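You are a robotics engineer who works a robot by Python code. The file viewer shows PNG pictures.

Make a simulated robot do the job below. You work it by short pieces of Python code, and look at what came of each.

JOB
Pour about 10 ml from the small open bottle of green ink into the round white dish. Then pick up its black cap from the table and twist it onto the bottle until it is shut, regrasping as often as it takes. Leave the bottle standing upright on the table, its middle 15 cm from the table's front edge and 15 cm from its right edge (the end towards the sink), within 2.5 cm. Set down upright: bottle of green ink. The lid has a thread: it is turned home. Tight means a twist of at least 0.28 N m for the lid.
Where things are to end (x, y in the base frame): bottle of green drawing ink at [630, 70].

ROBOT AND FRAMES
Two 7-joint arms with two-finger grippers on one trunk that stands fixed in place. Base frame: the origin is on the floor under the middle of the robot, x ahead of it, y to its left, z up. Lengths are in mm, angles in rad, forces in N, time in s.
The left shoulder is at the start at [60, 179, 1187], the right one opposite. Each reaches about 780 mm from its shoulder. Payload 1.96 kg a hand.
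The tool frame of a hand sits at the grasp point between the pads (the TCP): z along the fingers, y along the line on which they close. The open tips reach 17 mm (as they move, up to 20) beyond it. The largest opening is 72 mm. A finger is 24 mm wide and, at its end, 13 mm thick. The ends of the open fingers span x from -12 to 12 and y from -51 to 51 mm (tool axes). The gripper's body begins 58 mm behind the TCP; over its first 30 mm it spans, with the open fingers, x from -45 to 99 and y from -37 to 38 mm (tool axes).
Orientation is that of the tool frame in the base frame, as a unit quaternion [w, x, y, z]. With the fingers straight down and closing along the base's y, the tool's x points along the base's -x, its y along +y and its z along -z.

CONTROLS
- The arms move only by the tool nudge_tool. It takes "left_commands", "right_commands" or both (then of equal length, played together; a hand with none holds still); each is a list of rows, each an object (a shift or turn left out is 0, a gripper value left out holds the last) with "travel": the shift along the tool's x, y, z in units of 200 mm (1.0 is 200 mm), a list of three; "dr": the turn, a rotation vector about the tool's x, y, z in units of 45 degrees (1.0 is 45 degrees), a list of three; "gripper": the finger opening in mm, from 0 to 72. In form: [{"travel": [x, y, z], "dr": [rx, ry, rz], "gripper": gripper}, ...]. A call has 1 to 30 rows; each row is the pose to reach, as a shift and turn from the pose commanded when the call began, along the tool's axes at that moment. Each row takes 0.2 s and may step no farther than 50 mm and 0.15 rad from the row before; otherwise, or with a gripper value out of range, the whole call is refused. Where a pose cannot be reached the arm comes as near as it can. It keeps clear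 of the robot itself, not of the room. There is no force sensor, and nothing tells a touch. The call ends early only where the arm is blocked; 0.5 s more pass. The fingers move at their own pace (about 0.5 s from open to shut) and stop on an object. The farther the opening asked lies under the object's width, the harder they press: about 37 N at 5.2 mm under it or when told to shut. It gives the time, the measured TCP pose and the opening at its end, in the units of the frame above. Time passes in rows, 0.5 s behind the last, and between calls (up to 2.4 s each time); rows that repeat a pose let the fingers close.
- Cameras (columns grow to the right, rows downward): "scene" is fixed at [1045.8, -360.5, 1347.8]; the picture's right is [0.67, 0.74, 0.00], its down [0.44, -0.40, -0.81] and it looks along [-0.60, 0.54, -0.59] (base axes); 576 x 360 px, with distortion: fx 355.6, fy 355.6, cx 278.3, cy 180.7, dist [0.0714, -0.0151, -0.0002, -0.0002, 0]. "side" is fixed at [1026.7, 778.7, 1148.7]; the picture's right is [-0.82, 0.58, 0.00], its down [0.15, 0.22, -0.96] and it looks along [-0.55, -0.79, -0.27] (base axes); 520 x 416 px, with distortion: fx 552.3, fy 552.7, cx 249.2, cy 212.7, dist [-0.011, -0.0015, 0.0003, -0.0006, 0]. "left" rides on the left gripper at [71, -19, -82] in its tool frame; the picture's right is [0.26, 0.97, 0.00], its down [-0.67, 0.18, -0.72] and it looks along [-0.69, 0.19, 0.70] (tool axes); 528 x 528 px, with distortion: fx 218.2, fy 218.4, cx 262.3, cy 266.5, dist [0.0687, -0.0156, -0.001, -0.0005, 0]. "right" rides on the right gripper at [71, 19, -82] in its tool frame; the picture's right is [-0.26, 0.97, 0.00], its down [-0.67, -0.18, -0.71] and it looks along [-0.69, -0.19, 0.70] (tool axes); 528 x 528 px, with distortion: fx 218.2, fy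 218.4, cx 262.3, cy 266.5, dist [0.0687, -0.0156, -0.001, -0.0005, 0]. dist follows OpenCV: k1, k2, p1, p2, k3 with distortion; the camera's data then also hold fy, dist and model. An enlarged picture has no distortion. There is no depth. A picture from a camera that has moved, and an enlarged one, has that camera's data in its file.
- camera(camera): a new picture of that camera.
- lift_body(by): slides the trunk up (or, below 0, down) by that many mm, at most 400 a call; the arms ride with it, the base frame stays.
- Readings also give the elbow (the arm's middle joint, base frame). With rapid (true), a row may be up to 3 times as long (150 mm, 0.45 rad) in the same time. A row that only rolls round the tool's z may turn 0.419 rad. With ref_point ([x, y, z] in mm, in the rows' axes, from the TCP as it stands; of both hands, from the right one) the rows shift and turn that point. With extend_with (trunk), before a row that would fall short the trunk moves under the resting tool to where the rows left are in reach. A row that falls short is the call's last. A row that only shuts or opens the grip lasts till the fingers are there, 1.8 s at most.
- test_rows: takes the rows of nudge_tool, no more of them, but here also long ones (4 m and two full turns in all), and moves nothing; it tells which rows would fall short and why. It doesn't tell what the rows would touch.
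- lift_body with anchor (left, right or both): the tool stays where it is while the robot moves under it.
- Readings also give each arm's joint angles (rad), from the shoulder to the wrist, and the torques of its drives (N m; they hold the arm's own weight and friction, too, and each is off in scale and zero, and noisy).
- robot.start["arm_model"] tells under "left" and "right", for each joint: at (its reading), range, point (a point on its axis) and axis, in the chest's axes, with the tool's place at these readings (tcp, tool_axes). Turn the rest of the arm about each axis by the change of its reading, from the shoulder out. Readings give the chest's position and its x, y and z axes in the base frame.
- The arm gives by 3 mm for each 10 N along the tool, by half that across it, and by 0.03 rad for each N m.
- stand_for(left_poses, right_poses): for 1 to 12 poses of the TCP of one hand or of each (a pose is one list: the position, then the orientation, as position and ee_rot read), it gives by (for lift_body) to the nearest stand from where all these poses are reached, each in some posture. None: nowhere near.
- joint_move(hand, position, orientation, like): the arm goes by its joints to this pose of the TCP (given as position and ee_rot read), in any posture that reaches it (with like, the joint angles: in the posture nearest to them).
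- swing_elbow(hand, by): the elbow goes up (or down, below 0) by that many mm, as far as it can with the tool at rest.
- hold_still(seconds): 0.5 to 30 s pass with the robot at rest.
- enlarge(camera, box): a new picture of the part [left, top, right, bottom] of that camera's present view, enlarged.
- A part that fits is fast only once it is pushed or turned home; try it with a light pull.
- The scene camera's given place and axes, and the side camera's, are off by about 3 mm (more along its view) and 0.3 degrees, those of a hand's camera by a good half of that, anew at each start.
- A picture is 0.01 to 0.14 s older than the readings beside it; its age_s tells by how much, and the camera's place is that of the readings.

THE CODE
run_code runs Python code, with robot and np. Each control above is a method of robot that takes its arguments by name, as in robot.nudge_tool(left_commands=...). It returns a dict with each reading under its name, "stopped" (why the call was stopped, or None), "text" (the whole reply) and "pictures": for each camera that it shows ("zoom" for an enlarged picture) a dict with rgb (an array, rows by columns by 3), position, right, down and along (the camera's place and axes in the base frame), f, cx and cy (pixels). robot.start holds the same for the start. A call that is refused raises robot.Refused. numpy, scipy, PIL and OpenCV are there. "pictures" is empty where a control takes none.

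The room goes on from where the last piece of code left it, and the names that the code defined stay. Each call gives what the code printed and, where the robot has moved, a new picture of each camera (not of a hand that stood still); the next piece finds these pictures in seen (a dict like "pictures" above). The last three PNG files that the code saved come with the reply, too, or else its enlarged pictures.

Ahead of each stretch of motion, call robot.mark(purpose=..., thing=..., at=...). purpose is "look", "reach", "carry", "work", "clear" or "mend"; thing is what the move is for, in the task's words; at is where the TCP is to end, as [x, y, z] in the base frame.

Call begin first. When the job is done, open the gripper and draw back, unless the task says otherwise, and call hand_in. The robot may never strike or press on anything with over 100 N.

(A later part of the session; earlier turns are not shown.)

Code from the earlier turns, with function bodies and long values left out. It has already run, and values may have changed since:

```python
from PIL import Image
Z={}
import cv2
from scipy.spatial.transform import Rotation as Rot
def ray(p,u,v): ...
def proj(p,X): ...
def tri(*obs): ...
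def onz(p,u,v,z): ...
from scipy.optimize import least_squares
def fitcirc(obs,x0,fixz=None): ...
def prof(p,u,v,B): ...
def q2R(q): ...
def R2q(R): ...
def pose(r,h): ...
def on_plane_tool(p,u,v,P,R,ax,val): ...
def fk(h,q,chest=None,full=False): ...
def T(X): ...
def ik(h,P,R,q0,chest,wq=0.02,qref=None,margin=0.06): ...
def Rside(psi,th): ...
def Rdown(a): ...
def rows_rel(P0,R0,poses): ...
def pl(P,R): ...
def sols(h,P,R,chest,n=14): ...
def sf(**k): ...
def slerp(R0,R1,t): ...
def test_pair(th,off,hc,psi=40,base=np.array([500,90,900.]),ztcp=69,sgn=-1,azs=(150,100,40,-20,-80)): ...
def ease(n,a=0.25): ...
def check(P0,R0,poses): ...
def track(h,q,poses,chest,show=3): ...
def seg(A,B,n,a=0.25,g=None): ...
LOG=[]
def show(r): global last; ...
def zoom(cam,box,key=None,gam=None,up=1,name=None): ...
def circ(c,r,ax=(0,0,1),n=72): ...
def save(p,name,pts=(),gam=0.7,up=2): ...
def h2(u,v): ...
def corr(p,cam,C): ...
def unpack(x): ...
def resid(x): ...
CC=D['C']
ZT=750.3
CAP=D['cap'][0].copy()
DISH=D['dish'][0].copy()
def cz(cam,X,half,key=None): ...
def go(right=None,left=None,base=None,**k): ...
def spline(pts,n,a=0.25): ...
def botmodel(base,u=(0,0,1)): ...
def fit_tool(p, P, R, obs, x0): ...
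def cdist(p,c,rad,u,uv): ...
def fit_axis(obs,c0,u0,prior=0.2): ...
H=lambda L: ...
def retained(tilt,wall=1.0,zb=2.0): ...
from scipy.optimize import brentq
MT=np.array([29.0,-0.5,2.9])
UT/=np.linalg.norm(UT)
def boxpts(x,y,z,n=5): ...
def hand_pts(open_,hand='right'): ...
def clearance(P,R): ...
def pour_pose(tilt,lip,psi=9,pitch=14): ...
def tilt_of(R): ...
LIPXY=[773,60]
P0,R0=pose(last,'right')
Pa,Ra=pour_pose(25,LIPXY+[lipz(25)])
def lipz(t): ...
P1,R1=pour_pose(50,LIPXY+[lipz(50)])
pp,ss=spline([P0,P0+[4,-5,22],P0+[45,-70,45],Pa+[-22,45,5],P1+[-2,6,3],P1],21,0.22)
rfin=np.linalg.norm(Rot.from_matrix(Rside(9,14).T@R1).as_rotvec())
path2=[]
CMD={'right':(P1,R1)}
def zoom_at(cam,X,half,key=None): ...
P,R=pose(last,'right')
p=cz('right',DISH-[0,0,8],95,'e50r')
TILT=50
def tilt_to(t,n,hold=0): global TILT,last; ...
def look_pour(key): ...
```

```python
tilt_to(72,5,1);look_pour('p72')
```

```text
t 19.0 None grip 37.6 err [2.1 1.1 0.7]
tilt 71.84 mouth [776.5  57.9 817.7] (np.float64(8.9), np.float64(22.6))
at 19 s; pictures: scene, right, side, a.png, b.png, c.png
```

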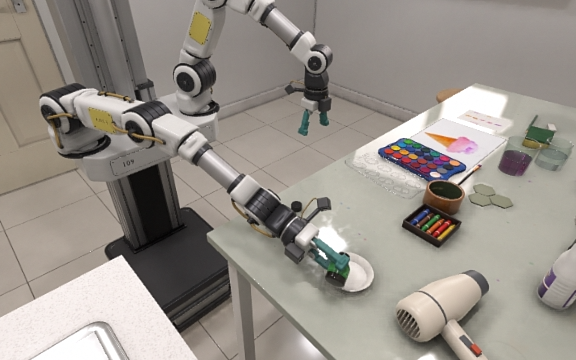

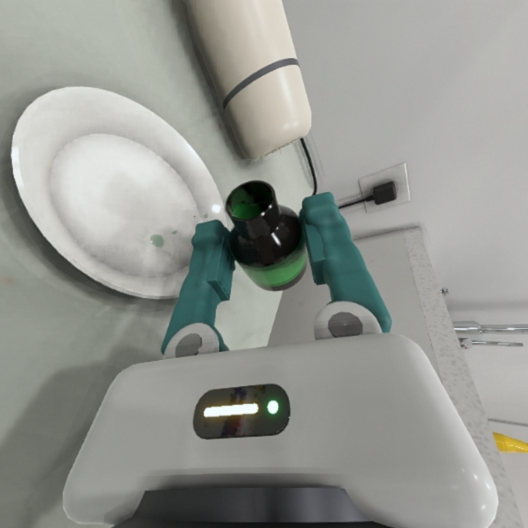

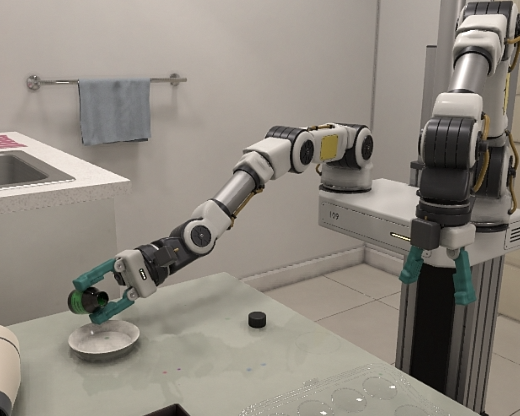

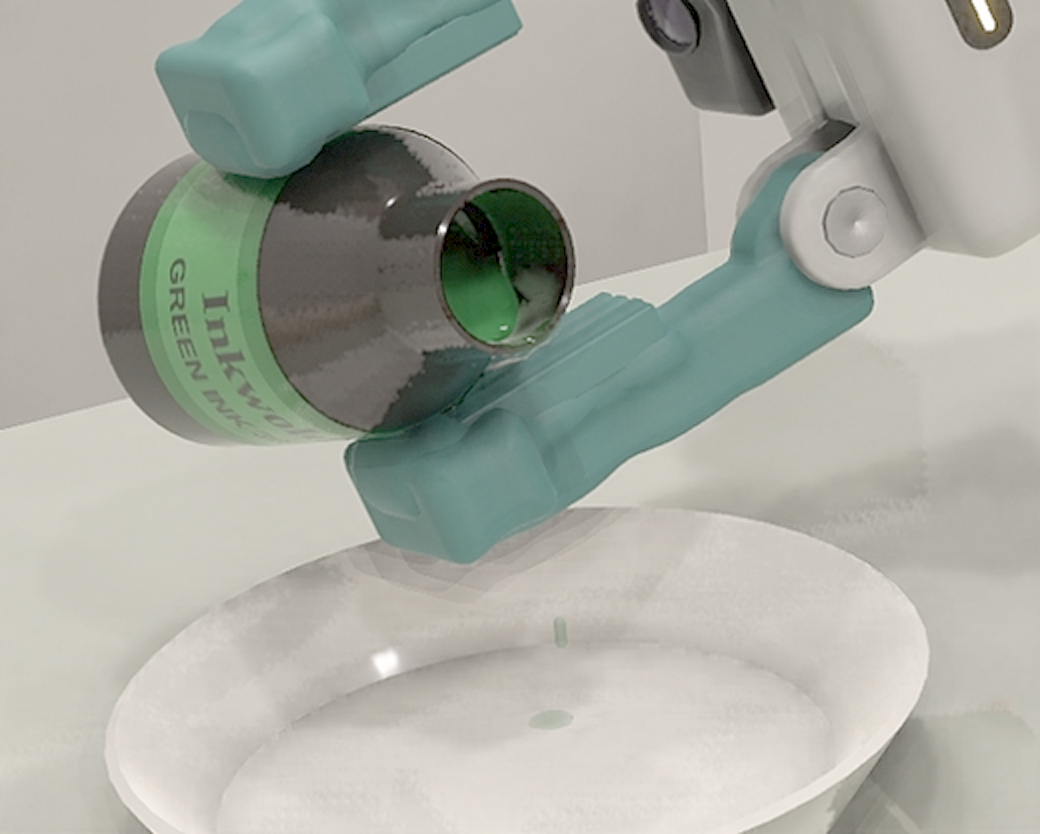

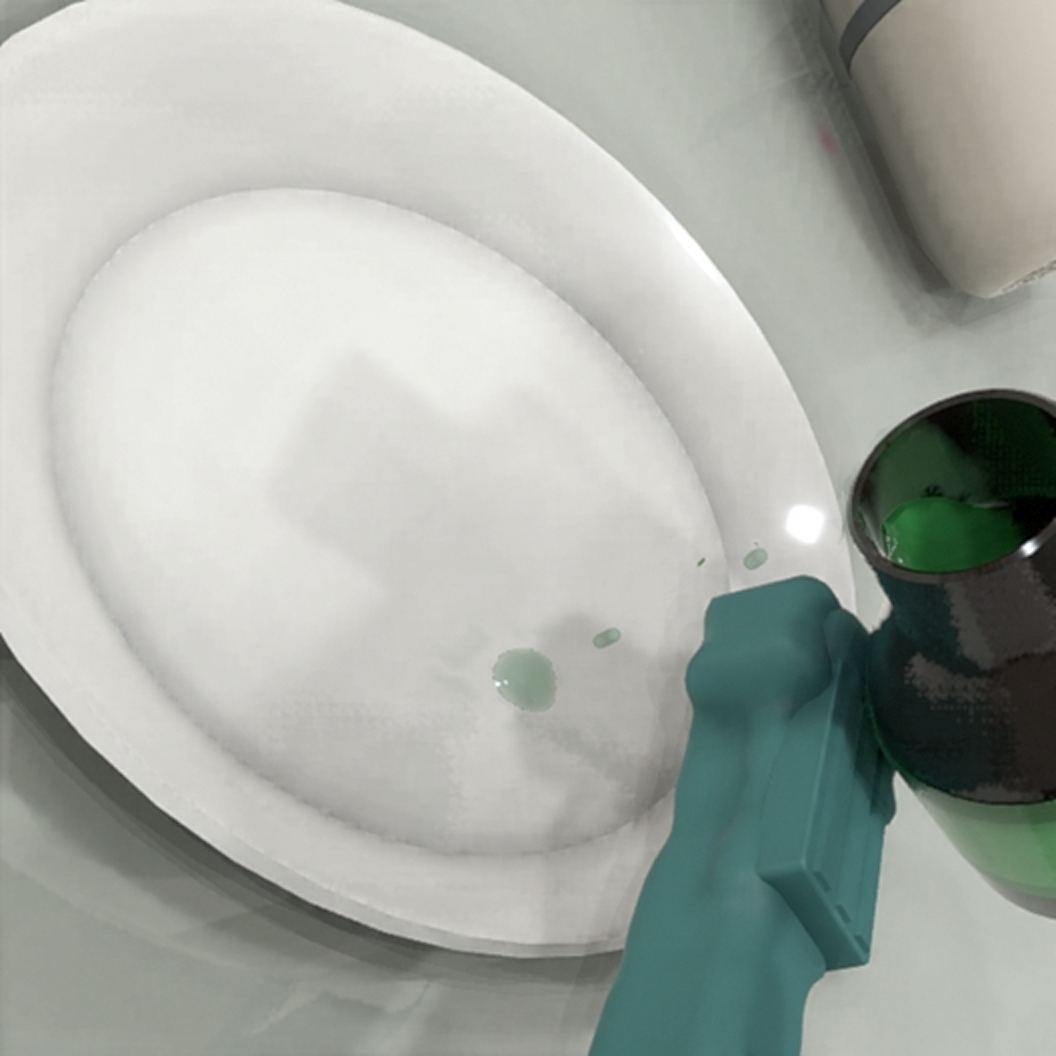

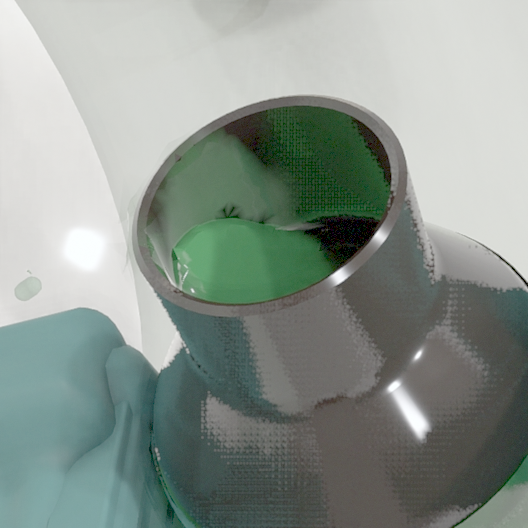

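```python
tilt_to(81,8,8);look_pour('p81')
```

```text
t 22.6 None grip 37.6 err [2.1 0.2 0.4]
tilt 80.74 mouth [775.8  58.6 814. ] (np.float64(7.8), np.float64(24.4))
at 23 s; pictures: scene, right, side, a.png, b.png, c.png
```

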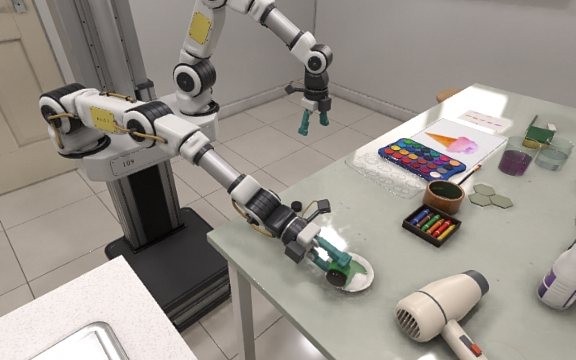

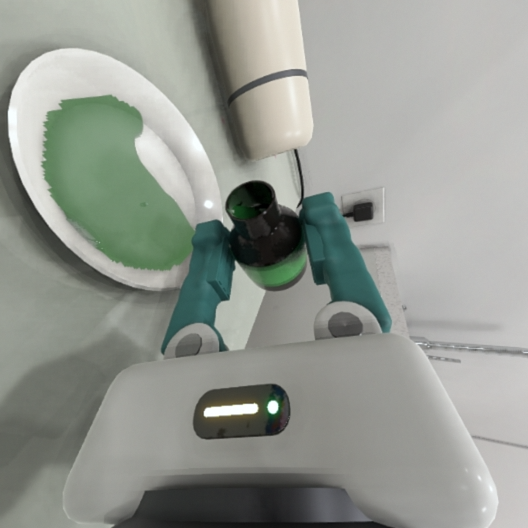

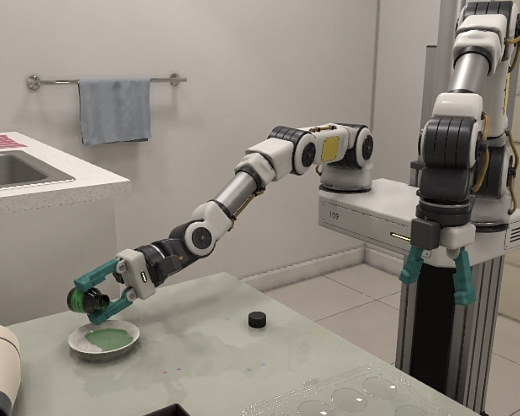

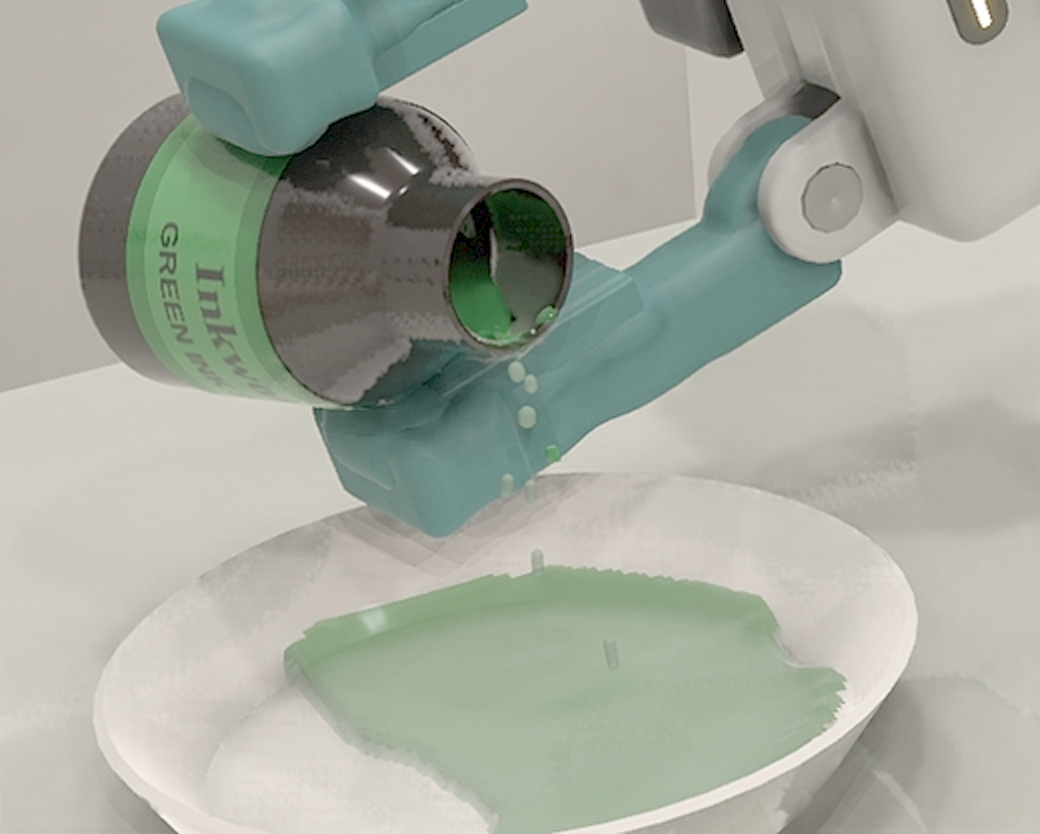

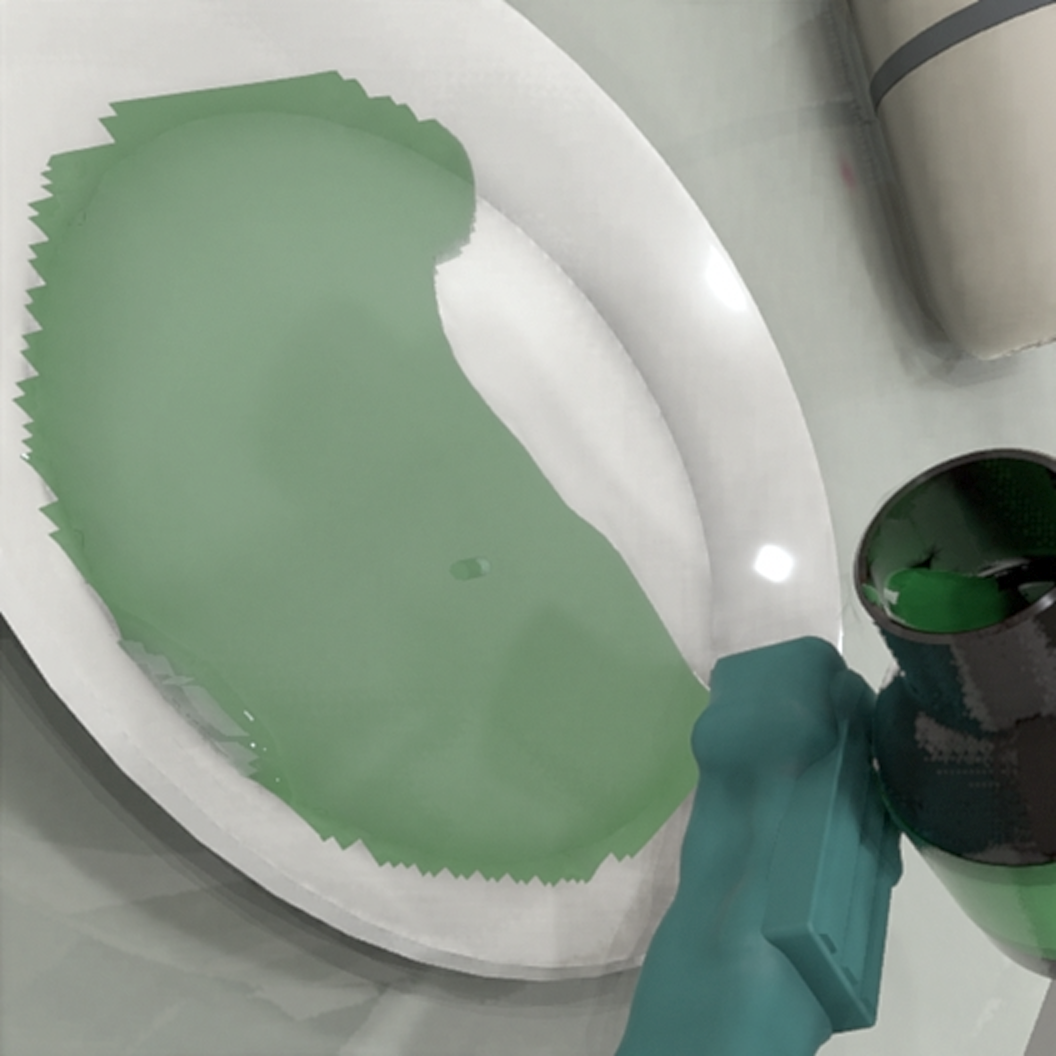

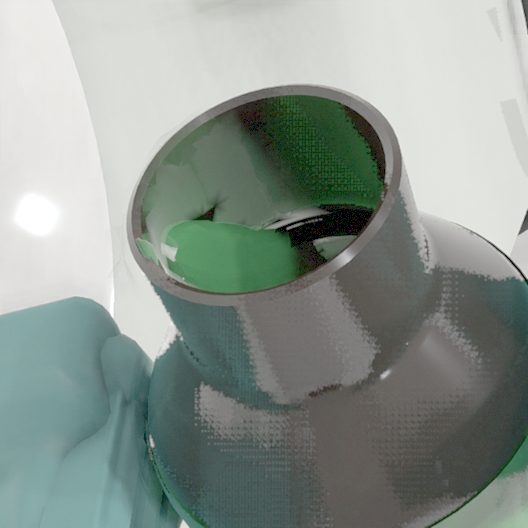

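```python
p=cz('right',DISH-[0,0,4],135,'q81r');save(p,'b.png',gam=0.8)
p=cz('side',DISH+[0,0,10],42,'q81d');save(p,'a.png',gam=0.8)
# dish shape from the empty views
V=lambda k:corr(Z[k],{'r':'right','d':'side','s':'scene'}[k[-1]],CC)
rimpts={'e50r':[(40,218),(200,123),(350,103),(560,140),(740,235),(100,790),(300,912),(480,956)],
 'p63r':[(40,140),(250,66),(480,118),(700,260),(810,420),(60,690),(300,872),(520,924)],
 'p72r':[(450,40),(650,195),(800,410),(850,580),(100,750),(320,900),(540,958)],
 'p50d':[(219,590),(300,482),(680,411),(835,515),(740,638),(450,696),(280,665)],
 'p50s':[(560,222),(720,272),(835,440),(780,560),(630,607),(344,390)]}
flpts={'e50r':[(112,500),(180,350),(410,266),(620,313),(720,385),(200,725),(400,848),(520,864)],
 'p63r':[(96,450),(160,305),(340,241),(560,312),(715,480),(170,670),(350,800),(520,835)],
 'p72r':[(52,420),(120,248),(290,189),(520,268),(700,470),(130,660),(330,815),(500,855)],
 'p50d':[(301,640),(370,560),(590,508),(720,530),(766,585)],
 'p50s':[(620,312),(720,370),(765,470),(740,545)]}
keys=list(rimpts)
def dres(x):
    r=[]
    for i,k in enumerate(keys):
        p=dict(V(k));p['position']=p['position']+x[6+3*i:9+3*i];r+=list(x[6+3*i:9+3*i]/0.8)
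        r+=[cdist(p,np.r_[x[:2],x[2]],x[3],[0,0,1],h2(*a))/0.2 for a in rimpts[k]]
        r+=[cdist(p,np.r_[x[:2],x[4]],x[5],[0,0,1],h2(*a))/0.2 for a in flpts[k]]
    return r
s=least_squares(dres,np.r_[DISH,50,755,37.3,np.zeros(15)],loss='soft_l1');DS=s.x[:6];print(DS,s.x[6:].round(1),np.sqrt(np.mean(s.fun**2)))
def topview(p,z,res=0.2,half=55):
    g=np.arange(-half,half,res);X,Y=np.meshgrid(g,g);rr=np.hypot(X,Y)
    Zs=np.maximum(z,np.interp(rr,[0,DS[5],DS[3]-1.5,60],[DS[4],DS[4],DS[2],DS[2]]))
    uv=proj(p,np.stack([X+DS[0],Y+DS[1],Zs],-1).reshape(-1,3)).reshape(len(g),len(g),2).astype(np.float32)
    return cv2.remap(p['rgb'],uv[...,0],uv[...,1],cv2.INTER_LINEAR),rr
ims=[]
for k in ['p81r','q81r','q81d']:
    im,rr=topview(V(k),DS[4]+2)
    for rad in (DS[5],40,42,DS[3]): cv2.circle(im,(275,275),int(round(rad/0.2)),(255,0,0),1)
    ims.append(im)
Image.fromarray(np.hstack(ims)).save('c.png')
```

```text
[782.535  70.355 766.907  49.941 754.303  37.883] [ 0.7  0.5 -0.9 -0.9 -0.9  0.1 -0.  -0.7  0.7 -0.3  0.1 -0.5  0.4  0.8  0.5] 1.6520191055783153
at 23 s; pictures: b.png, a.png, c.png
```

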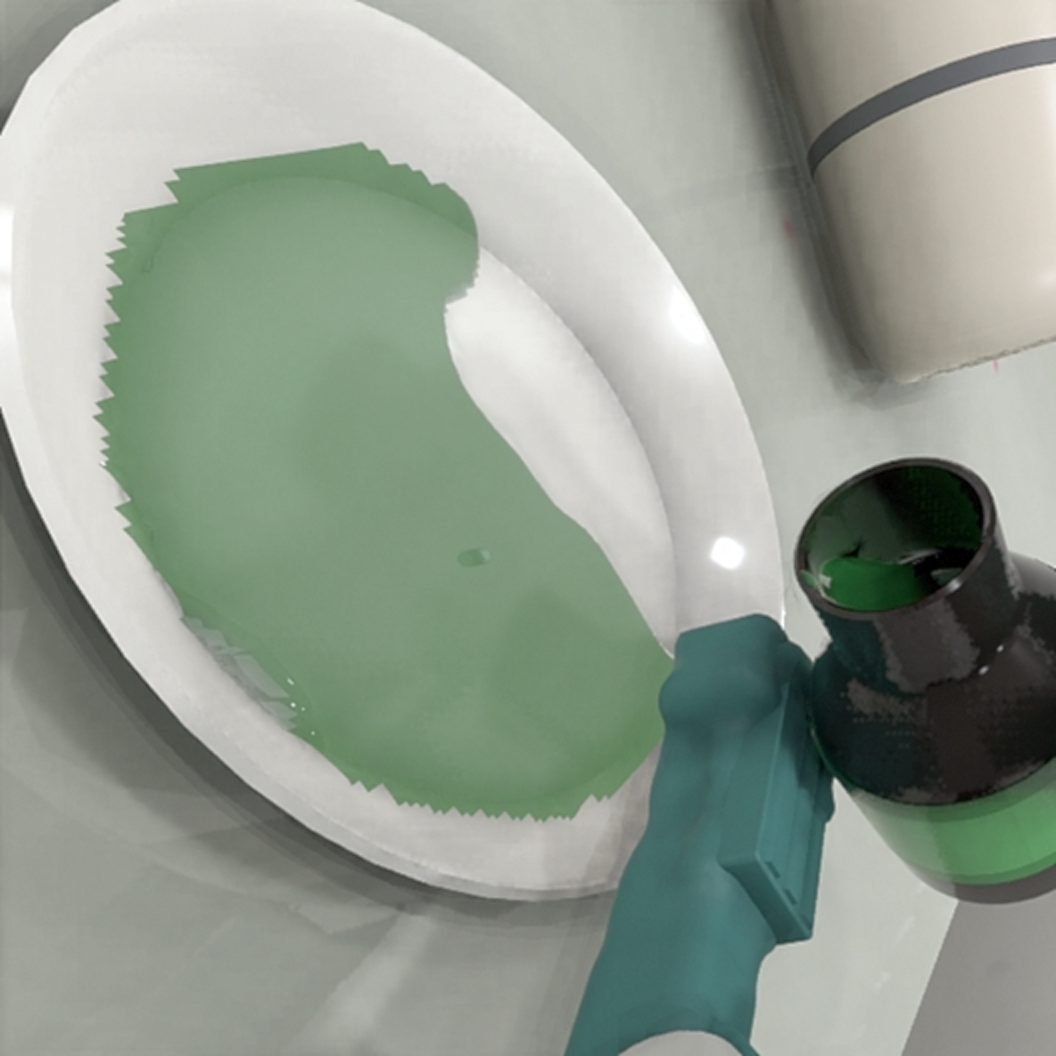

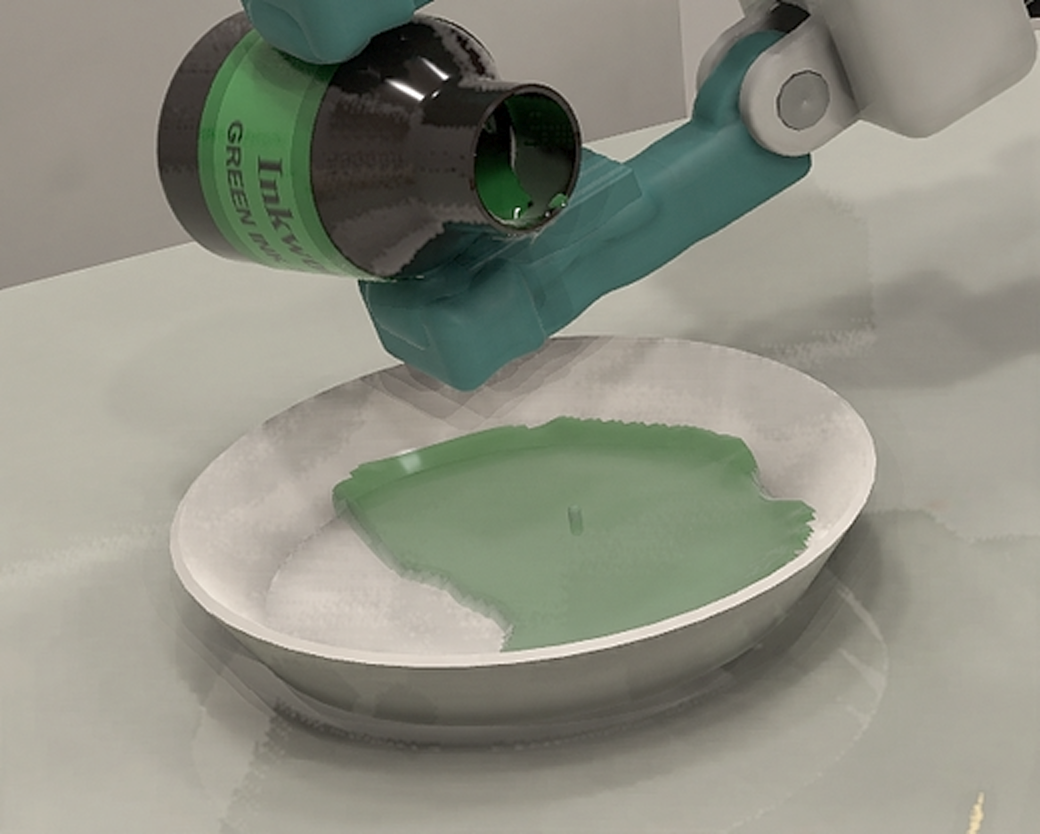

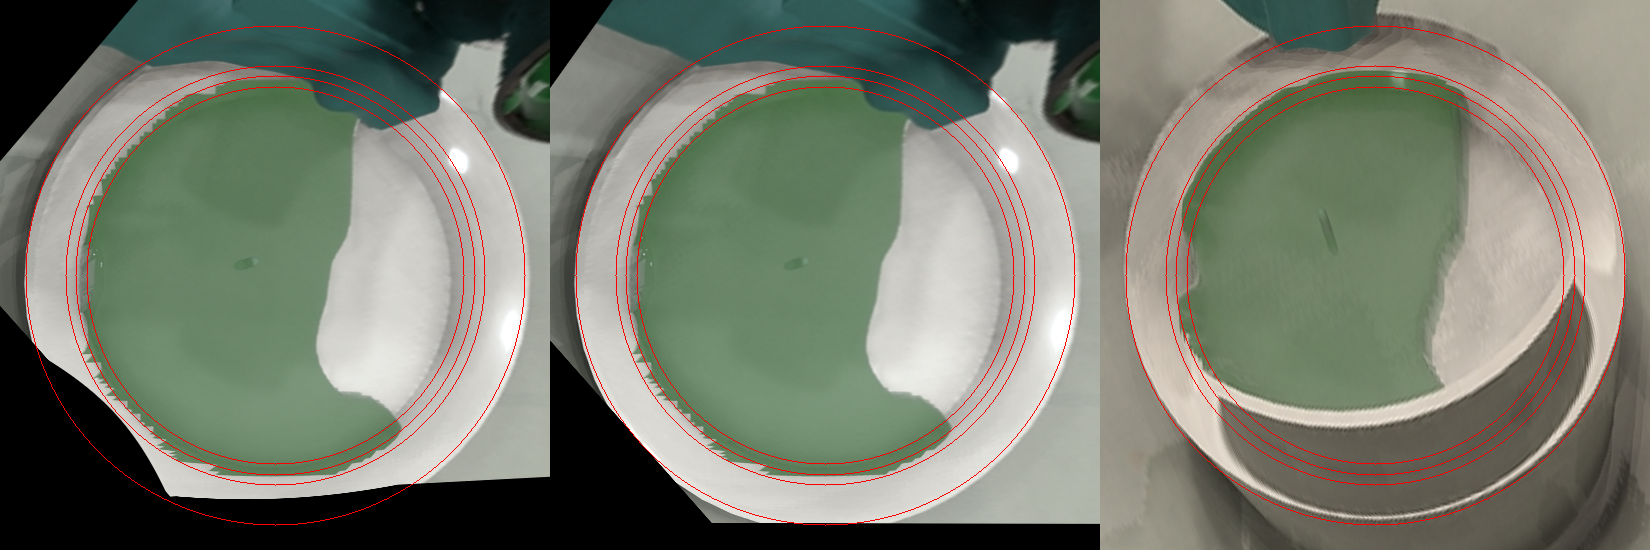

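```python
def align(k,pts):
    p=V(k)
    def res(x):
        q=dict(p);q['position']=p['position']+x
        return [cdist(q,DS[:3],DS[3],[0,0,1],h2(*a))/0.15 for a in pts]+list(x/1.0)
    s=least_squares(res,np.zeros(3));q=dict(p);q['position']=p['position']+s.x;print(k,s.x,np.round(s.fun[:-3]*0.15,2));return q
def level(p,uv,rin=48.4):
    f=lambda z:np.linalg.norm(onz(p,*uv,z)[:2]-DS[:2])-(DS[5]+(z-DS[4])*(rin-DS[5])/(DS[2]-DS[4]))
    try: return brentq(f,DS[4]-3,DS[4]+7)-DS[4]
    except: return np.nan
pr_=align('q81r',[(30,78),(450,42),(640,225),(750,430),(783,600),(40,530),(180,722),(350,848),(540,899)])
pd_=align('q81d',[(170,538),(250,420),(600,336),(750,355),(876,462),(800,573),(620,648),(430,667),(250,637)])
print('hand',np.round([level(pr_,h2(*a)) for a in [(175,175),(260,157),(360,145),(400,163),(440,185),(125,215),(110,290),(100,410),(420,807),(500,818),(560,818)]],1))
print('side',np.round([level(pd_,h2(*a)) for a in [(355,467),(430,440),(500,427),(560,418),(620,421),(690,430),(740,438)]],1))
im,rr=topview(pr_,DS[4]+2.4);a=im.astype(int)
m=(a[...,1]-a[...,0]>14)&(a[...,1]-a[...,2]>14)&(rr<42)
area=m.sum()*0.04;print('area seen',area,'+ hidden ~50')
for t in (71,71.8,80.7,82): print(t,retained(t),retained(t,1.2,3))
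```

```text
q81r [ 0.553 -1.236 -0.557] [ 0.45 -0.47  0.08 -0.04 -0.12 -0.76 -0.06  0.41  0.18]
q81d [-1.435 -2.682 -2.216] [ 0.37 -1.37 -0.24  0.11 -0.06 -0.48 -0.54 -0.03 -0.22]
hand [2.3 1.4 3.1 2.8 2.6 2.8 0.8 0.5 1.9 1.8 3.1]
side [3.7 3.7 3.4 3.7 3.3 3.2 3.8]
area seen 3474.76 + hidden ~50
71 25.456041616305914 24.367534540633656
71.8 24.6025266375991 23.554058140459162
80.7 15.337067288248242 14.723623998964651
82 14.052282472610203 13.498762059976864
at 23 s; pictures: none, as the robot has not moved
```

```python
CH=952.0
TGT=np.array([623.,72.])
qL=np.array(last['left_joint angles'])
capP=np.r_[CAP[:2],ZT+24.5]
for az in (135,100):
  for q3,q5 in [(0.9,2.2),(1.3,1.9),(1.7,1.5),(2.1,1.1),(-1.2,-2.0)]:
    q,e,a=ik('left',capP+[-8,10,55],Rdown(az),[0.3,1.3,q3,1.2,q5,-1.5,2.0],CH,wq=0.02)
    tr=[fk('left',qL+(q-qL)*t,CH,True) for t in np.linspace(0,1,11)]
    print(az,q.round(2),round(e,1),'elbow',tr[-1][2][3].round(0));print('    ',[t[0].round(0).astype(int).tolist() for t in tr[1:-1:2]])
```

```text
135 [ 0.4   0.82  0.71  1.37  2.59 -1.15  2.73] 0.0 elbow [ 268.  242. 1117.]
     [[486, 314, 867], [604, 269, 903], [660, 267, 924], [653, 263, 892], [593, 202, 839]]
135 [ 0.51  0.91  0.91  1.37  2.42 -1.21  2.82] 0.0 elbow [ 271.  264. 1103.]
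     [[486, 313, 863], [605, 260, 893], [663, 252, 913], [656, 249, 883], [595, 196, 835]]
135 [ 0.63  1.09  1.21  1.37  2.13 -1.36  2.94] 0.0 elbow [ 278.  297. 1067.]
     [[488, 309, 856], [608, 241, 873], [668, 223, 889], [661, 221, 864], [597, 183, 828]]
135 [ 0.63  1.09  1.21  1.37  2.13 -1.36  2.94] 0.0 elbow [ 278.  297. 1067.]
     [[488, 309, 856], [608, 241, 873], [668, 223, 889], [661, 221, 864], [597, 183, 828]]
135 [-0.67  0.97 -1.02  1.37 -2.31 -1.26  1.96] 0.0 elbow [ 261.   56. 1091.]
     [[449, 398, 861], [551, 429, 886], [641, 356, 904], [659, 234, 876], [596, 158, 833]]
100 [ 0.57  0.99  1.05  1.37  2.28 -1.27  2.27] 0.0 elbow [ 274.  280. 1088.]
     [[487, 311, 860], [606, 252, 884], [665, 240, 902], [659, 237, 874], [596, 190, 832]]
100 [ 0.65  1.14  1.27  1.37  2.06 -1.39  2.35] 0.0 elbow [ 279.  302. 1057.]
     [[488, 308, 854], [609, 236, 868], [669, 215, 884], [662, 214, 861], [597, 180, 827]]
100 [ 0.69  1.43  1.61  1.37  1.71 -1.63  2.43] 0.0 elbow [289. 321. 993.]
     [[492, 300, 842], [613, 201, 841], [673, 161, 859], [666, 164, 846], [598, 158, 824]]
100 [ 0.66  1.63  1.83  1.37  1.46 -1.81  2.43] 0.0 elbow [295. 317. 947.]
     [[495, 292, 834], [615, 168, 826], [673, 111, 852], [668, 122, 850], [600, 141, 829]]
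100 [-0.63  0.92 -0.93  1.37 -2.39 -1.22  1.39] 0.0 elbow [ 260.   66. 1100.]
     [[450, 398, 862], [553, 425, 891], [643, 349, 910], [659, 227, 881], [595, 155, 835]]
at 23 s; pictures: none, as the robot has not moved
```

```python
ts=[81.4,81.7,81.7,81.7,81.7,81.7,81.7,80,76,70.5,65,60,56.5,55]
ps=[pour_pose(x,LIPXY+[lipz(x)])+(None,) for x in ts]
robot.mark(purpose='work',thing='pour green ink into the round white dish',at=[float(x) for x in ps[-1][0]])
r=go(right=ps,base=CMD);CMD['right']=ps[-1][:2];TILT=55
p=cz('right',DISH-[0,0,6],118,'q55r');save(p,'b.png',gam=0.8)
p=cz('side',DISH+[0,0,14],44,'q55d');save(p,'a.png',gam=0.8)
p=cz('scene',DISH+[0,0,10],34,'q55s');save(p,'c.png',gam=0.8)
```

```text
right rows (14, np.float64(0.9), np.float64(0.101))
time: 25.9
left_position: [412.4, 354.3, 859.6]
left_ee_rot: [0.001, 0.001, 1.0, 0.0]
left_grip_width: 72.2
left_joint angles: [0.466, 0.298, 0.005, 1.876, -0.002, 0.962, -0.461]
left_joint torques: [-0.19, -13.84, -0.19, -7.31, 0.06, 0.0, -0.07]
left_elbow: [161.9, 232.1, 1199.2]
right_position: [773.2, 28.7, 811.7]
right_ee_rot: [0.252, 0.66, 0.43, 0.562]
right_grip_width: 37.6
right_joint angles: [-0.271, 1.339, 0.138, 0.747, 0.545, -0.333, 1.527]
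right_joint torques: [0.75, -21.15, 0.38, -7.29, -0.32, -0.88, -0.03]
right_elbow: [317.8, -100.0, 978.0]
right joints allow a turn about the tool's z of: [3.142, -6.283]
trunk travel left (down, up): [-497.0, 493.0]
chest position: [2.7, 0.7, 951.4]
chest axes: [[1.0, 0.0, -0.0026], [0.0, 1.0, -0.001], [0.0026, 0.001, 1.0]]
right err [0.8 0.  0.9] [-0.15 -0.07 -0.03]
at 26 s; pictures: scene, right, side, b.png, a.png, c.png
```

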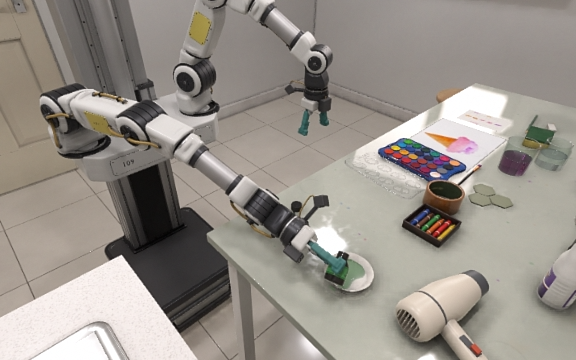

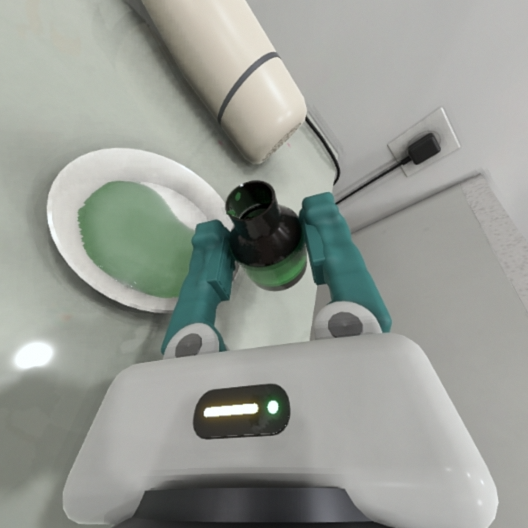

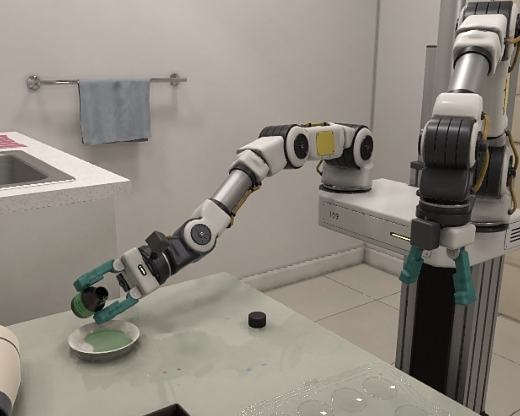

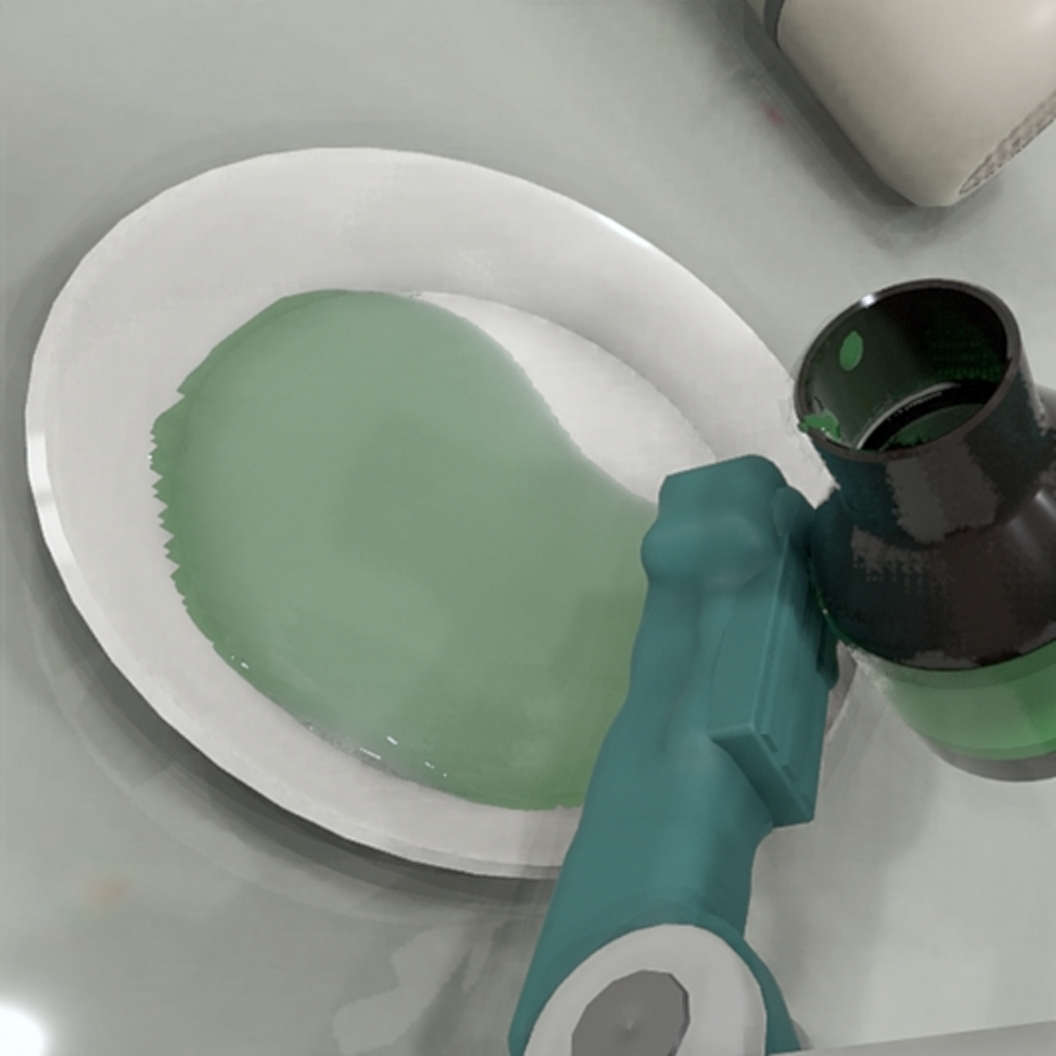

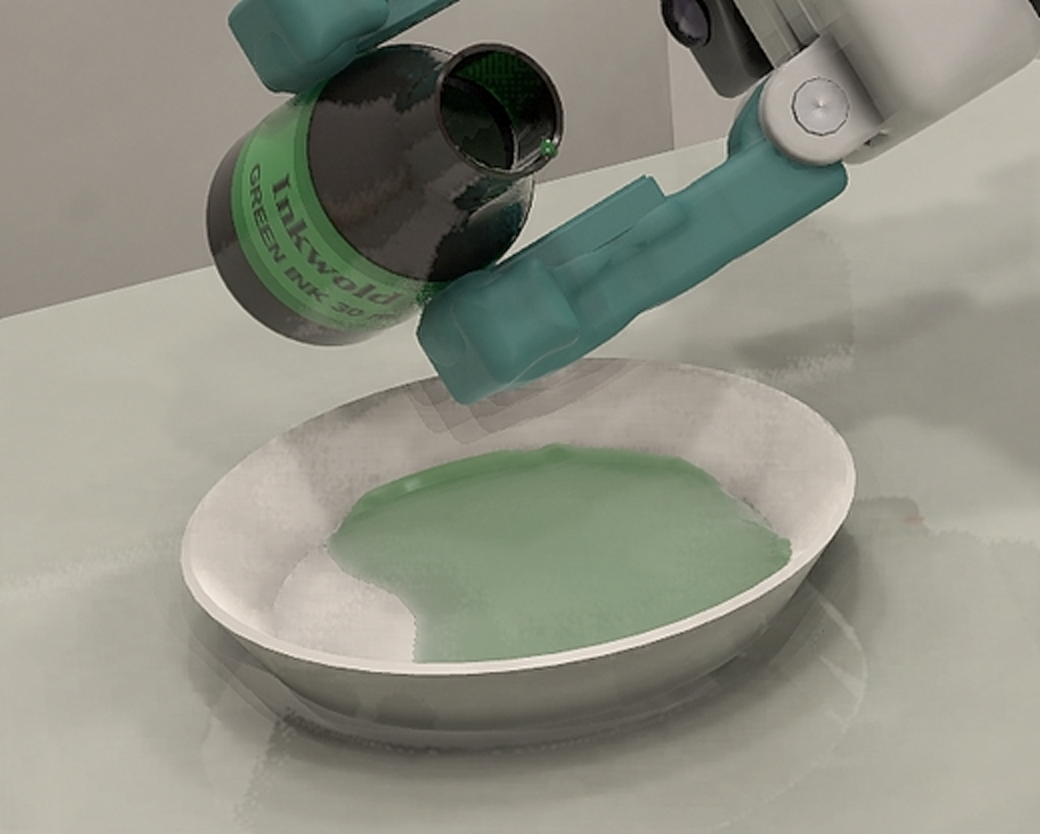

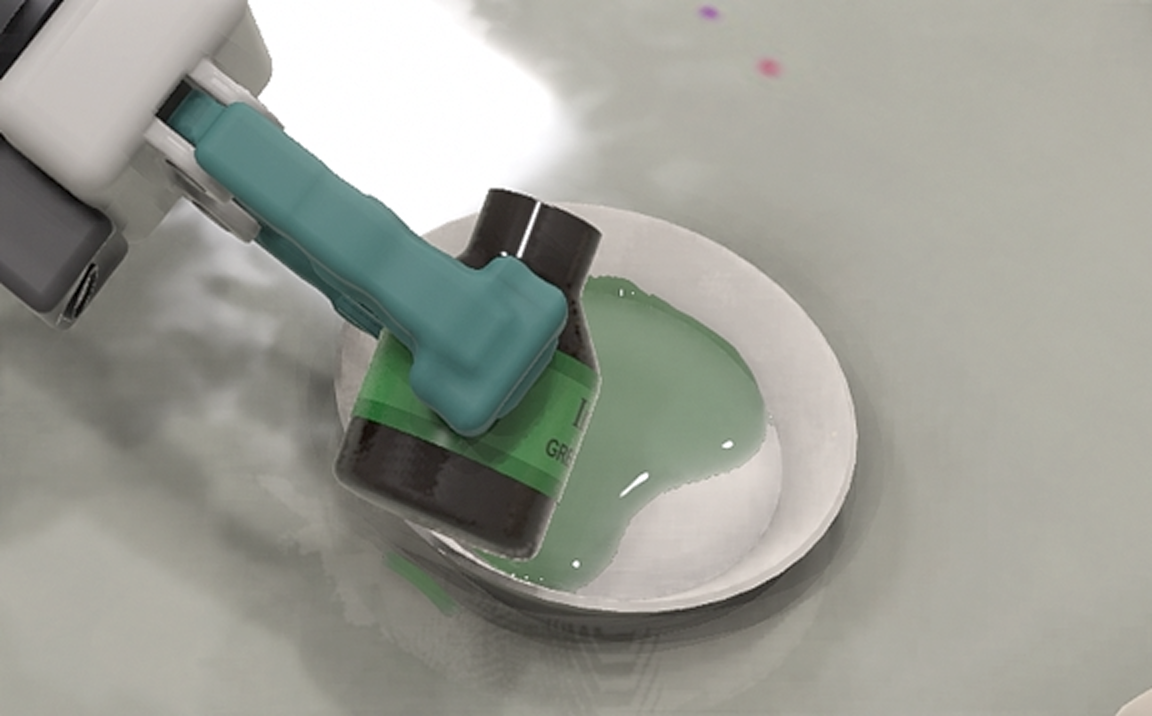

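```python
pr_=align('q55r',[(25,420),(70,270),(200,175),(345,147),(560,195),(720,300),(60,590),(190,745),(360,842),(520,877)])
pd_=align('q55d',[(181,552),(260,445),(600,357),(740,377),(856,482),(790,575),(620,653),(430,674),(250,640)])
ps_=align('q55s',[(590,203),(740,255),(857,430),(800,560),(640,612),(520,592),(335,380)])
print('hand',np.round([level(pr_,h2(*a)) for a in [(152,435),(155,480),(162,530),(180,390),(230,335),(290,297),(340,290),(480,803),(540,810)]],1))
print('side',np.round([level(pd_,h2(*a)) for a in [(370,492),(430,470),(500,452),(555,446),(620,452),(680,459),(790,543)]],1))
print('scene',np.round([level(ps_,h2(*a)) for a in [(600,277),(630,283),(680,308),(730,345)]],1))
ims=[];ms=[]
for p in (pr_,pd_,ps_):
    im,rr=topview(p,DS[4]+1.2);a=im.astype(int)
    ms.append((a[...,1]-a[...,0]>10)&(a[...,1]-a[...,2]>12)&(rr<41))
    for rad in (DS[5],40,DS[3]): cv2.circle(im,(275,275),int(round(rad/0.2)),(255,0,0),1)
    ims.append(im)
Image.fromarray(np.hstack(ims)).save('c.png');print([m.sum()*0.04 for m in ms],(ms[0]|ms[1]).sum()*0.04)
```

```text
q55r [-0.675  0.047 -1.386] [ 0.43 -0.15  0.22 -0.08 -0.07 -0.15 -0.52 -0.06  0.2   0.06]
q55d [-0.703 -1.163 -1.459] [ 0.08 -0.34 -0.41  0.05 -0.09  0.1  -0.47 -0.1  -0.09]
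q55s [-0.311  1.745 -0.83 ] [-0.26 -0.12  0.12 -0.19 -0.03 -0.15 -0.06]
hand [2.4 1.6 1.2 1.4 1.  1.2 0.5 1.1 2. ]
side [2.2 2.2 2.5 2.5 1.7 1.9 1.8]
scene [2.5 2.6 1.8 1.3]
[np.float64(3058.08), np.float64(3166.88), np.float64(2351.2000000000003)] 3843.08
at 26 s; pictures: c.png
```

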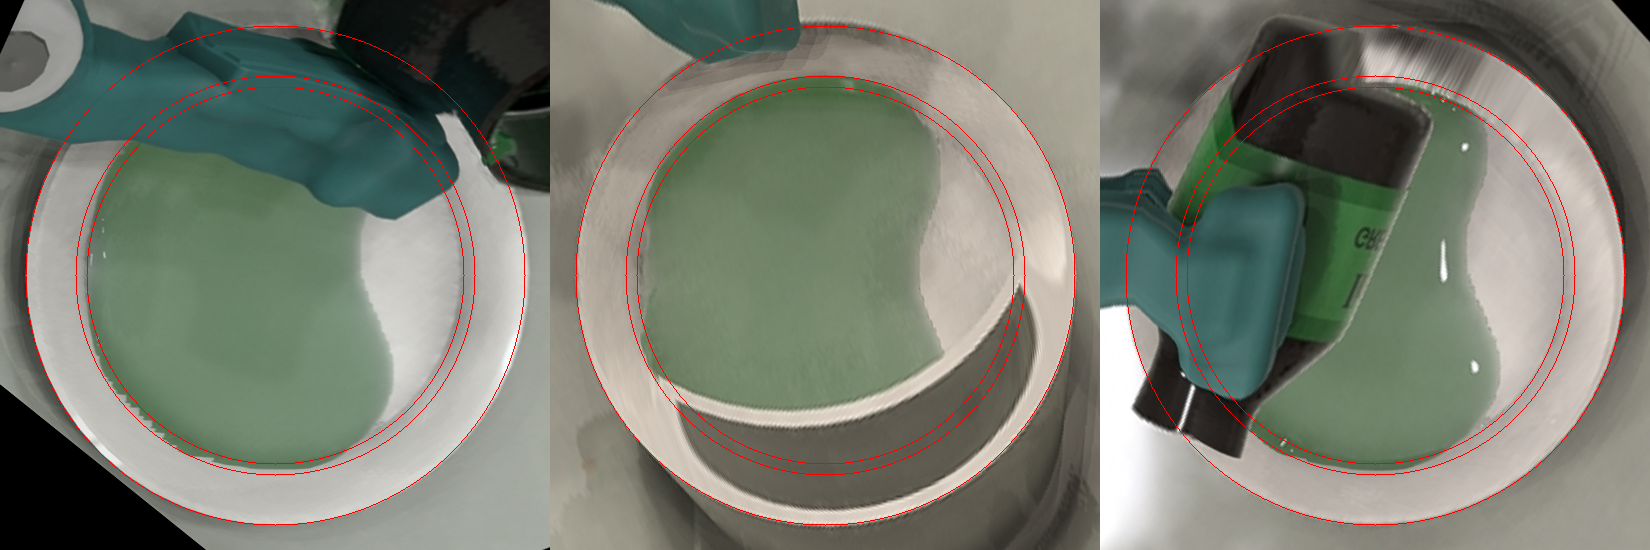

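```python
PSI=30
Rt=Rside(PSI,15.9);Pt=np.r_[TGT,ZT+59.7-0.3]-Rt@MT
P0,R0=CMD['right']
pp,ss=spline([P0,P0+[-12,4,6],P0+[-75,20,10],Pt+[22,-6,27],Pt+[3,-1,11],Pt],18,0.3)
r0=np.linalg.norm(Rot.from_matrix(Rside(9,14).T@R0).as_rotvec());path3=[]
for i,(p,s) in enumerate(zip(pp,ss)):
    k=(i+1)/len(ss);w=np.clip(k/0.6,0,1);w=w*w*(3-2*w);y=np.clip(s/0.9,0,1);y=y*y*(3-2*y)
    path3.append((p,slerp(Rside(9,14),Rt,y)@Rot.from_rotvec([0,0,-r0*(1-w)]).as_matrix(),None))
for p,R_,_ in path3: print(p.round(0),round(tilt_of(R_),1),clearance(p,R_))
print(check(P0,R0,path3),robot.test_rows(right_commands=rows_rel(P0,R0,path3))['text'])
assert min(clearance(p,R_)[0] for p,R_,_ in path3)>6
robot.mark(purpose='carry',thing='bottle of green ink',at=[float(x) for x in Pt])
r=go(right=path3,base=CMD);CMD['right']=(Pt,Rt)
P,R=pose(last,'right');base=P+R@(MT-59.7*UT);print('base',base,'tilt',tilt_of(R))
p=cz('scene',base+[-10,0,30],34,'t1s');save(p,'a.png',botmodel(np.r_[base[:2],ZT]))
p=cz('side',base+[-10,0,30],48,'t1d');save(p,'b.png',botmodel(np.r_[base[:2],ZT]))
p=cz('scene',DISH+[-20,-10,0],44,'t1ds');save(p,'c.png')
```

```text
[771.  29. 811.] 53.7 (np.float64(8.8), np.float64(23.5))
[768.  30. 813.] 50.1 (np.float64(10.1), np.float64(25.9))
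[762.  32. 816.] 44.7 (np.float64(12.8), np.float64(28.7))
[754.  35. 819.] 38.0 (np.float64(15.7), np.float64(31.1))
[743.  38. 821.] 30.7 (np.float64(17.4), np.float64(33.4))
[729.  42. 822.] 23.1 (np.float64(18.2), np.float64(34.9))
[715.  45. 822.] 15.8 (np.float64(19.7), np.float64(35.7))
[701.  48. 821.] 9.3 (np.float64(22.3), np.float64(36.1))
[687.  51. 820.] 4.2 (np.float64(27.2), np.float64(36.5))
[673.  53. 819.] 1.1 (np.float64(36.7), np.float64(36.3))
[659.  56. 817.] 0.3 (np.float64(48.0), np.float64(34.4))
[646.  58. 813.] 0.2 (np.float64(59.9), np.float64(31.0))
[632.  61. 808.] 0.0 (np.float64(71.9), np.float64(25.5))
[623.  64. 801.] 0.0 (np.float64(81.3), np.float64(18.7))
[617.  65. 794.] 0.0 (np.float64(86.4), np.float64(11.6))
[615.  66. 788.] 0.0 (np.float64(86.8), np.float64(5.4))
[614.  66. 784.] 0.0 (np.float64(86.4), np.float64(1.5))
[614.  66. 783.] 0.0 (np.float64(86.3), np.float64(0.2))
(18, np.float64(14.6), np.float64(0.133)) every row is in reach
right rows (18, np.float64(14.6), np.float64(0.133))
time: 29.8
left_position: [412.2, 353.9, 859.9]
left_ee_rot: [0.002, 0.001, 1.0, 0.001]
left_grip_width: 72.2
left_joint angles: [0.466, 0.298, 0.005, 1.874, -0.002, 0.963, -0.461]
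left_joint torques: [-0.36, -13.28, 0.0, -7.54, 0.08, -0.05, 0.0]
left_elbow: [159.7, 229.6, 1199.8]
right_position: [614.4, 67.5, 783.6]
right_ee_rot: [-0.156, 0.771, 0.205, 0.582]
right_grip_width: 37.6
right_joint angles: [0.272, 1.169, 0.822, 1.684, -0.148, -0.661, 2.443]
right_joint torques: [0.1, -13.99, 4.76, -3.28, -0.39, -0.41, -0.05]
right_elbow: [311.2, -225.6, 1034.2]
right joints allow a turn about the tool's z of: [1.92, -6.283]
trunk travel left (down, up): [-497.0, 493.0]
chest position: [2.1, 0.9, 950.2]
chest axes: [[1.0, 0.0, -0.002], [0.0, 1.0, -0.0006], [0.002, 0.0006, 1.0]]
right err [0.4 1.3 1. ] [ 0.11  0.03 -0.14]
base [623.439  73.339 751.002] tilt 0.11319080604749897
at 30 s; pictures: scene, right, side, a.png, b.png, c.png
```

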